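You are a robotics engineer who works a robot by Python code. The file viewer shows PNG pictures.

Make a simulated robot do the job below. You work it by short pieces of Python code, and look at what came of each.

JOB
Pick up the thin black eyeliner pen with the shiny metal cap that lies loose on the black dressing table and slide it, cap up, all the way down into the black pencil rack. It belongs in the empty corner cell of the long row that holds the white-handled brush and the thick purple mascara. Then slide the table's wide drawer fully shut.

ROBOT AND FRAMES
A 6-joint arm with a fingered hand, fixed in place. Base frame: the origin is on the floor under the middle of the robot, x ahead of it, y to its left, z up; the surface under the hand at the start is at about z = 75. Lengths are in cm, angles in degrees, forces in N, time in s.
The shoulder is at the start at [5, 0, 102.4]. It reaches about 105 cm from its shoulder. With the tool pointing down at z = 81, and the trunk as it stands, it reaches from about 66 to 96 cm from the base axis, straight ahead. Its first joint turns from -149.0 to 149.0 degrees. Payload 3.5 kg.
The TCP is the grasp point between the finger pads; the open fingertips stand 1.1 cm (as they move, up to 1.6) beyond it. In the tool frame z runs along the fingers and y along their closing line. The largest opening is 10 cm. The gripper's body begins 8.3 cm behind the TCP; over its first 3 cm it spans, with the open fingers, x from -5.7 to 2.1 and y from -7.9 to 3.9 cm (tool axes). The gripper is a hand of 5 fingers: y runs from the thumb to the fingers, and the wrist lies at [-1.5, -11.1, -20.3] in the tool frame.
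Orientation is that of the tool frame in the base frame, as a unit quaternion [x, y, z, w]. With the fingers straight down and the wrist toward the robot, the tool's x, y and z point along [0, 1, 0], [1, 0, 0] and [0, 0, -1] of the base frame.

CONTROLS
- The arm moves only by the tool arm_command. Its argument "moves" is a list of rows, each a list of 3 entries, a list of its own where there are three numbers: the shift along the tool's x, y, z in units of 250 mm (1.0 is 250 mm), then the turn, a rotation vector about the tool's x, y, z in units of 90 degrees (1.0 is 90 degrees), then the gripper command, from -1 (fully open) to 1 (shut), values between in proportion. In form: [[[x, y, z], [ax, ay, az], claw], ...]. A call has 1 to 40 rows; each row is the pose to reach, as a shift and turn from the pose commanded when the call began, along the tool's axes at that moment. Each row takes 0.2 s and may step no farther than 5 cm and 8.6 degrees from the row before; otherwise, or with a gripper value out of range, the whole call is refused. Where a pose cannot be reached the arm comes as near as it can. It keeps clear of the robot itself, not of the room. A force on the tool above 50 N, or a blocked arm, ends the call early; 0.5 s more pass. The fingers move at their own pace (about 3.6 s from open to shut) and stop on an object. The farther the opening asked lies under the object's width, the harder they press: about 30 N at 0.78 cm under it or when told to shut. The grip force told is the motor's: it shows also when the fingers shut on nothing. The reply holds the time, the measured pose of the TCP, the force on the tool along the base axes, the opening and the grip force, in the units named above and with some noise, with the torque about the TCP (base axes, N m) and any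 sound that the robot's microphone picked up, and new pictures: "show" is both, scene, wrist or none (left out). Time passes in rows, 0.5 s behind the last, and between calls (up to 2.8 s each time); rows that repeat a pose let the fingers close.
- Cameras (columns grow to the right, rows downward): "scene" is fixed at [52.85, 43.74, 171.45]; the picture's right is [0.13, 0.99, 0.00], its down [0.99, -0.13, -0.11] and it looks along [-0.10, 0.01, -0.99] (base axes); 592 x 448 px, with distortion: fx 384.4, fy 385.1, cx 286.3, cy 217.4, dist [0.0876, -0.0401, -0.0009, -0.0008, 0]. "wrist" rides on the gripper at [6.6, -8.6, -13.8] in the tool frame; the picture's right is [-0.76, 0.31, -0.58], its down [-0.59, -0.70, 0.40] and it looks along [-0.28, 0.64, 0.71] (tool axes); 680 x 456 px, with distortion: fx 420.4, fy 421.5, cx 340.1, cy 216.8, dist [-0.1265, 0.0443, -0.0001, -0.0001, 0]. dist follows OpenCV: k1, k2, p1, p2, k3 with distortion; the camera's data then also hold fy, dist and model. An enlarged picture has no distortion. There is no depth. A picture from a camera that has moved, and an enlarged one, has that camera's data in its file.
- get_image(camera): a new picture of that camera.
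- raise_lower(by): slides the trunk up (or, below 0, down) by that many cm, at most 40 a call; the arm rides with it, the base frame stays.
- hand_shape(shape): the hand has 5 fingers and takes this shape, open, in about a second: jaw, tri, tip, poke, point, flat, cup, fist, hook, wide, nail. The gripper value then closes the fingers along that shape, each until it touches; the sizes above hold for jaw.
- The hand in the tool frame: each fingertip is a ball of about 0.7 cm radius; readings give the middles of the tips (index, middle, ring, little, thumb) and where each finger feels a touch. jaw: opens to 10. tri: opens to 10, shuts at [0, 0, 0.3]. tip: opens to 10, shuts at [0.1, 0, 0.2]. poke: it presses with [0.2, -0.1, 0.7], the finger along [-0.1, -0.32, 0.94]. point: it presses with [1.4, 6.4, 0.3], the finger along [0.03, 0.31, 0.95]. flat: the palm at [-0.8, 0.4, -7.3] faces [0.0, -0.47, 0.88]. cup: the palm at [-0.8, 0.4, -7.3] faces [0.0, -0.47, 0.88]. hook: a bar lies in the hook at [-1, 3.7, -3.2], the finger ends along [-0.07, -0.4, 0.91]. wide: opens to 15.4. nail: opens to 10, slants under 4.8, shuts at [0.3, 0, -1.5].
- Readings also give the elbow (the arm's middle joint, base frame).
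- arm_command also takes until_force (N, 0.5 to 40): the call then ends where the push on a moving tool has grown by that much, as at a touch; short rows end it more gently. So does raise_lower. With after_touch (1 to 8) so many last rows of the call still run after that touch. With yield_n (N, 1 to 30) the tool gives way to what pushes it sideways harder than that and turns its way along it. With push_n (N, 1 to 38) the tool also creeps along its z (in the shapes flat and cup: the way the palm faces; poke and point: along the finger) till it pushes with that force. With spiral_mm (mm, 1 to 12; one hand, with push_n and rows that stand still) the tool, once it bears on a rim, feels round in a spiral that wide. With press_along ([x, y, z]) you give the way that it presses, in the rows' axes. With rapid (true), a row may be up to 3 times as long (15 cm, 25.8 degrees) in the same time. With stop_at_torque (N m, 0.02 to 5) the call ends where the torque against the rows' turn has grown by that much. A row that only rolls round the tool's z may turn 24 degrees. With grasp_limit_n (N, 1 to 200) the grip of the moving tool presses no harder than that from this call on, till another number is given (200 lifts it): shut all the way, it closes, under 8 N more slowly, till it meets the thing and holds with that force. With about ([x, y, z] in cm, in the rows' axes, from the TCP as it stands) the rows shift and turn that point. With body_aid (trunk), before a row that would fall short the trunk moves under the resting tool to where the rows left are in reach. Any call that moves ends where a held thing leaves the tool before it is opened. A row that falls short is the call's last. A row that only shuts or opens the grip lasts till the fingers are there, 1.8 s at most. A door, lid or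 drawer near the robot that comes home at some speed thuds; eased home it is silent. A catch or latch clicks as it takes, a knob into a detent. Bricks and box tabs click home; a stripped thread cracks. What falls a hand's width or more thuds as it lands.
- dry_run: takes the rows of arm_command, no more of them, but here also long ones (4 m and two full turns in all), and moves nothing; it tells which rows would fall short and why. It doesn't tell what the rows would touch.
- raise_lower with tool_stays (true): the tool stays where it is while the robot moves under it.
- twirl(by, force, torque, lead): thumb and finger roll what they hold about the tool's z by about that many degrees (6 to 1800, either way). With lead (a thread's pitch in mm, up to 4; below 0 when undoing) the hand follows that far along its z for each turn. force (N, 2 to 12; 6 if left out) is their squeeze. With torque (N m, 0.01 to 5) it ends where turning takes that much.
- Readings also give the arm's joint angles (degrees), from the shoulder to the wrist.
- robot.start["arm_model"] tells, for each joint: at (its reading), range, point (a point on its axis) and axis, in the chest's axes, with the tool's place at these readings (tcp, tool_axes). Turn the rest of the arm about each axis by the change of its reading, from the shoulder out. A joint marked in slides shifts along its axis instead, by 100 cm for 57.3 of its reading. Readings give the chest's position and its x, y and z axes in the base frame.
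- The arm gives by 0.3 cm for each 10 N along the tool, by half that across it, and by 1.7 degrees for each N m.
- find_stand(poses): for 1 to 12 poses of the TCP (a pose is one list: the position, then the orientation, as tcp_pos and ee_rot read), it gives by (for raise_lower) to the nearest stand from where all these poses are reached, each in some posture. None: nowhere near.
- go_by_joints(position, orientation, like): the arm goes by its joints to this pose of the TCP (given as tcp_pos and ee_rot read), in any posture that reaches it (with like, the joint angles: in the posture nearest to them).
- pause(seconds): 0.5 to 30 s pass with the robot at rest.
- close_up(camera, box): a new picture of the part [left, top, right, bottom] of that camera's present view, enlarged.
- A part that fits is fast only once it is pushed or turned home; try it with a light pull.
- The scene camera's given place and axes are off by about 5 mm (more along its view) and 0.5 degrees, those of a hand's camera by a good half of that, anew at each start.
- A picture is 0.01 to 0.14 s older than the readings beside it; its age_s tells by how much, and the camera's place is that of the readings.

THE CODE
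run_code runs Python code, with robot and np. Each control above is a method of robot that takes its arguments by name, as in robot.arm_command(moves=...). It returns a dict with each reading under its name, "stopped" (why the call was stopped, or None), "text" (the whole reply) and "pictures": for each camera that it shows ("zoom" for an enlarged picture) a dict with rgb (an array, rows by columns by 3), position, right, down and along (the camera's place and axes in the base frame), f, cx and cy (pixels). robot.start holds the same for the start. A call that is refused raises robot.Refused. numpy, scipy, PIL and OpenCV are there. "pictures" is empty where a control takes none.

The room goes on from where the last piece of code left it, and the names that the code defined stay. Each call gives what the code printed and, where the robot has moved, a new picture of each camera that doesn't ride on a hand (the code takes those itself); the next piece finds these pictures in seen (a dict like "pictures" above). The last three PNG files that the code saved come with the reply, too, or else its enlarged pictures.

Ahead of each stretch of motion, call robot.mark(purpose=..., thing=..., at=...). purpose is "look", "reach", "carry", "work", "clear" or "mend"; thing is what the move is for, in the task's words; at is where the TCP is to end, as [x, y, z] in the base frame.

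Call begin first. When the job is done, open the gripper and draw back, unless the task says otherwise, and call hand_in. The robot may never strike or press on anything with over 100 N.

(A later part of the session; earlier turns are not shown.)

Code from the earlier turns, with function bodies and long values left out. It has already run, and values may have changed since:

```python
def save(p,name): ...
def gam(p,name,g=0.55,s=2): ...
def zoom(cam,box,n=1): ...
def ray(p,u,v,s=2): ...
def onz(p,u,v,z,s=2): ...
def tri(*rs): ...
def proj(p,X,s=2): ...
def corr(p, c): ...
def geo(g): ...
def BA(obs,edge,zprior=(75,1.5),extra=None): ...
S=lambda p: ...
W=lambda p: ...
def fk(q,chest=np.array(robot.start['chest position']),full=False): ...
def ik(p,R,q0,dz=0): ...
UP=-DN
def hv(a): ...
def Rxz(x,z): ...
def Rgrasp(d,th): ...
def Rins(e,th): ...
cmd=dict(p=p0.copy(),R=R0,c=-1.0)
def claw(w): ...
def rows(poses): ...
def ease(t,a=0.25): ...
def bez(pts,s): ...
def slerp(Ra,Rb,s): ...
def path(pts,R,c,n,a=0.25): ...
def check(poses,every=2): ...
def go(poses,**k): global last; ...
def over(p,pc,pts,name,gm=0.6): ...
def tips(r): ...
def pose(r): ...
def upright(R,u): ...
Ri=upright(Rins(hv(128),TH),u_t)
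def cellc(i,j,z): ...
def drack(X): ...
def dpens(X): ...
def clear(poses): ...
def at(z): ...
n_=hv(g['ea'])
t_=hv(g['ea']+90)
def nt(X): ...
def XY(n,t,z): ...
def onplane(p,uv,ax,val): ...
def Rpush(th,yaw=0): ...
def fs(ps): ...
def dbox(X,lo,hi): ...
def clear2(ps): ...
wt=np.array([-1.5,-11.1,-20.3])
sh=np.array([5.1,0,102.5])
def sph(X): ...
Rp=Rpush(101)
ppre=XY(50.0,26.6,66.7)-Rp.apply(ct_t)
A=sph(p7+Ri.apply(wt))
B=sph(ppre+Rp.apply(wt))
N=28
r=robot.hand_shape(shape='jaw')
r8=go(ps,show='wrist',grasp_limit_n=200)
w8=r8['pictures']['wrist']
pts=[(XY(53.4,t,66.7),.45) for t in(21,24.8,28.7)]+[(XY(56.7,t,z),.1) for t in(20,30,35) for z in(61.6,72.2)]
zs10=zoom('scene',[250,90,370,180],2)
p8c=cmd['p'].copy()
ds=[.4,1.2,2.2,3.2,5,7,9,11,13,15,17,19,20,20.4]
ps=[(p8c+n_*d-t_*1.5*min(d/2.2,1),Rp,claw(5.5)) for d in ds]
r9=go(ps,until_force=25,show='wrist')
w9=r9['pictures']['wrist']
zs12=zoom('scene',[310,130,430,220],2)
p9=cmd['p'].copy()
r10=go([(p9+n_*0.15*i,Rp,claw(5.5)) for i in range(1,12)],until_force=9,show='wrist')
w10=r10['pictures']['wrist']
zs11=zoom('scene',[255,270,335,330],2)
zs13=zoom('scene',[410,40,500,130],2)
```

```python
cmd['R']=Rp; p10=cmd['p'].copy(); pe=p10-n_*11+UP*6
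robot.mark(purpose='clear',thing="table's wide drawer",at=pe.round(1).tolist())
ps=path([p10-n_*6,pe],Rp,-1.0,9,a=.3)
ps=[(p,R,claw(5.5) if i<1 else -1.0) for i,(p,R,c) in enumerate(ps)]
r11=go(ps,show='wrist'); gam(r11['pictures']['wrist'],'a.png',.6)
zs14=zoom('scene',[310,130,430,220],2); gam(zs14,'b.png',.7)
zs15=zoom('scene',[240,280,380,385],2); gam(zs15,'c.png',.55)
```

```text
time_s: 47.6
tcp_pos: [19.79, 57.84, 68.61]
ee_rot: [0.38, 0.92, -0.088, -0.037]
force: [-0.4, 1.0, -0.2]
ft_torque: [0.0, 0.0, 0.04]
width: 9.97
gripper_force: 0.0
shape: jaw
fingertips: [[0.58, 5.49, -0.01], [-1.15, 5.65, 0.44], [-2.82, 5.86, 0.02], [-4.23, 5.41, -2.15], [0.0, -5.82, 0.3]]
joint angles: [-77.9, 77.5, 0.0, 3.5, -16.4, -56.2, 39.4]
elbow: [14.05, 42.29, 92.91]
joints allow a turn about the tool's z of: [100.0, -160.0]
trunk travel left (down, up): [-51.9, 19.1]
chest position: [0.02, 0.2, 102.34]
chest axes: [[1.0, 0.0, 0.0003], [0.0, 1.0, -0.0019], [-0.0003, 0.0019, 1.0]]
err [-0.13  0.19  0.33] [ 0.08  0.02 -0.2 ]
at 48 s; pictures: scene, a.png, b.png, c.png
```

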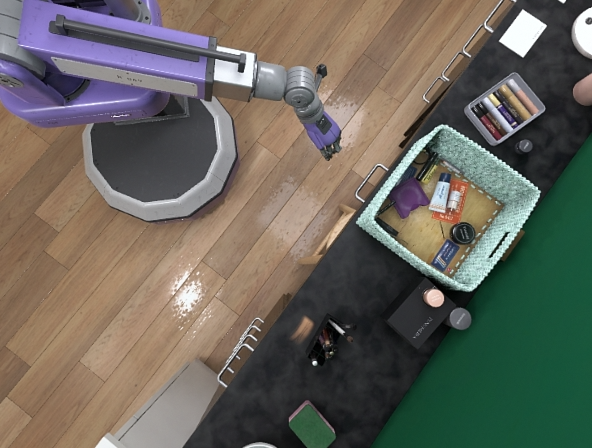

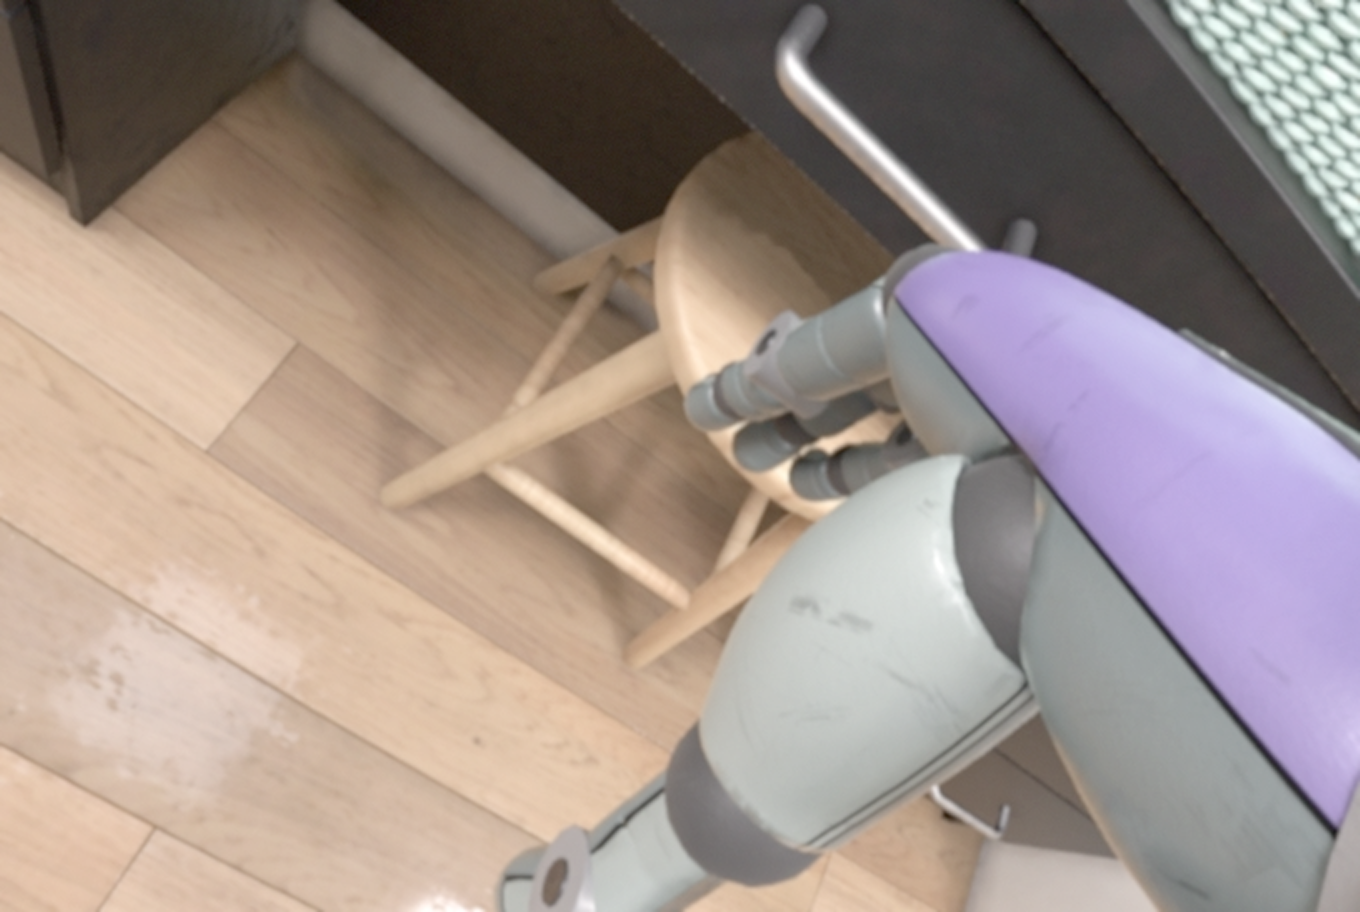

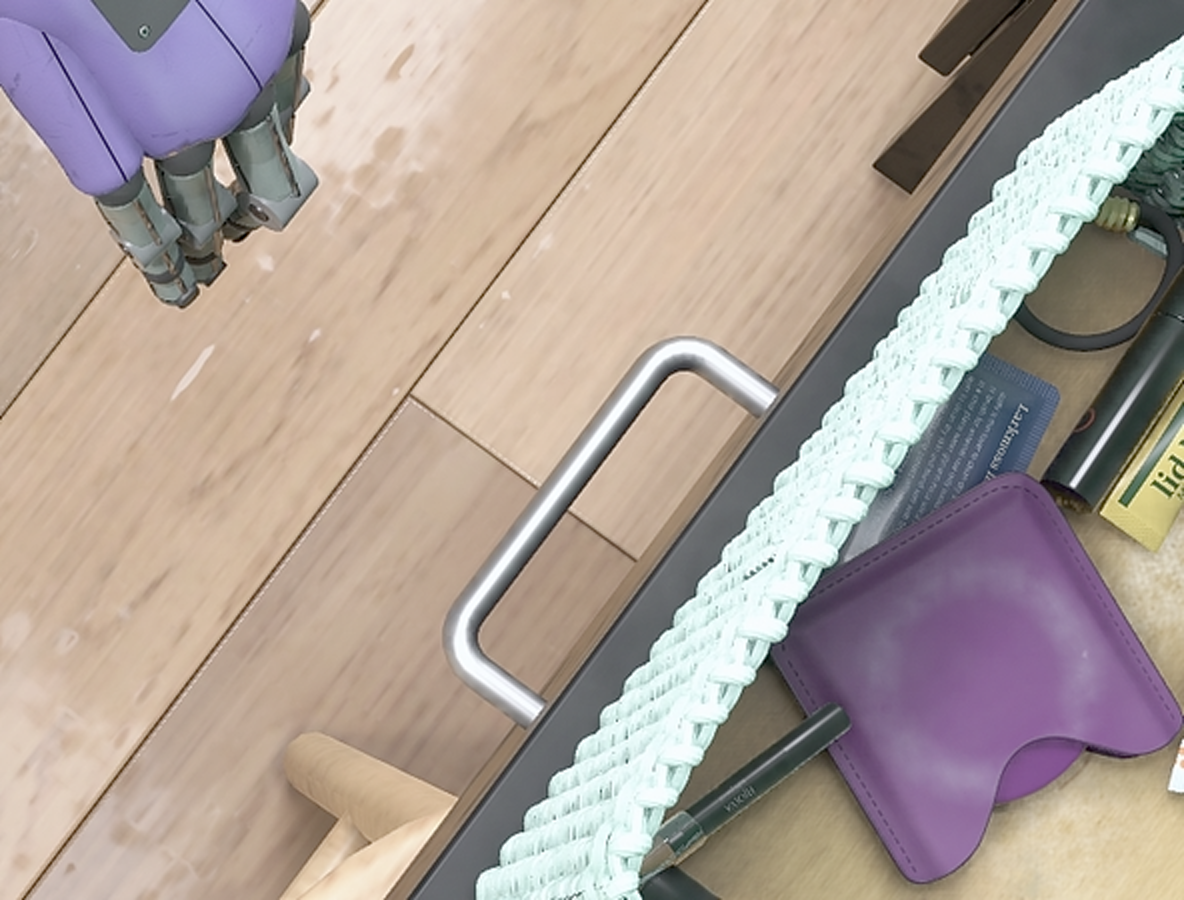

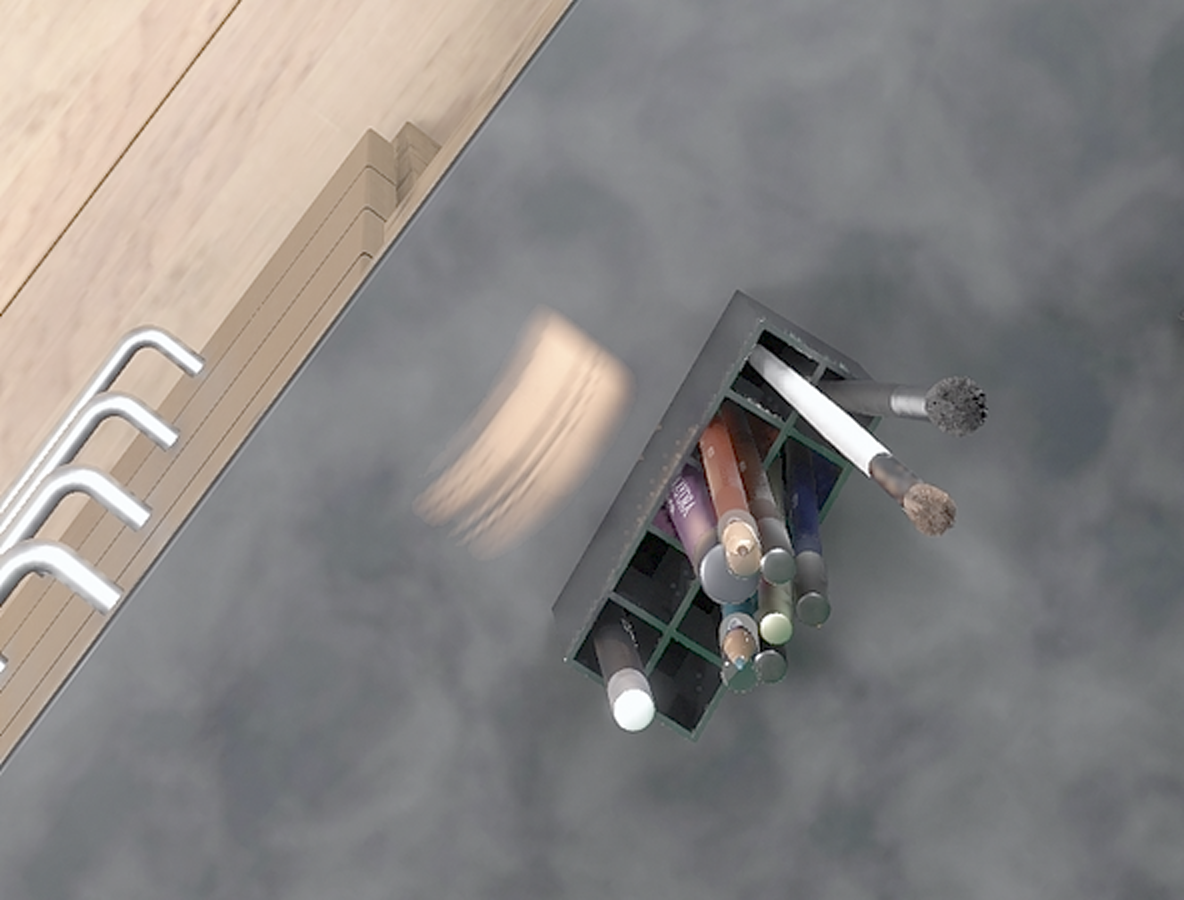

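Request:
hand_in()

```text
Handed in.
```

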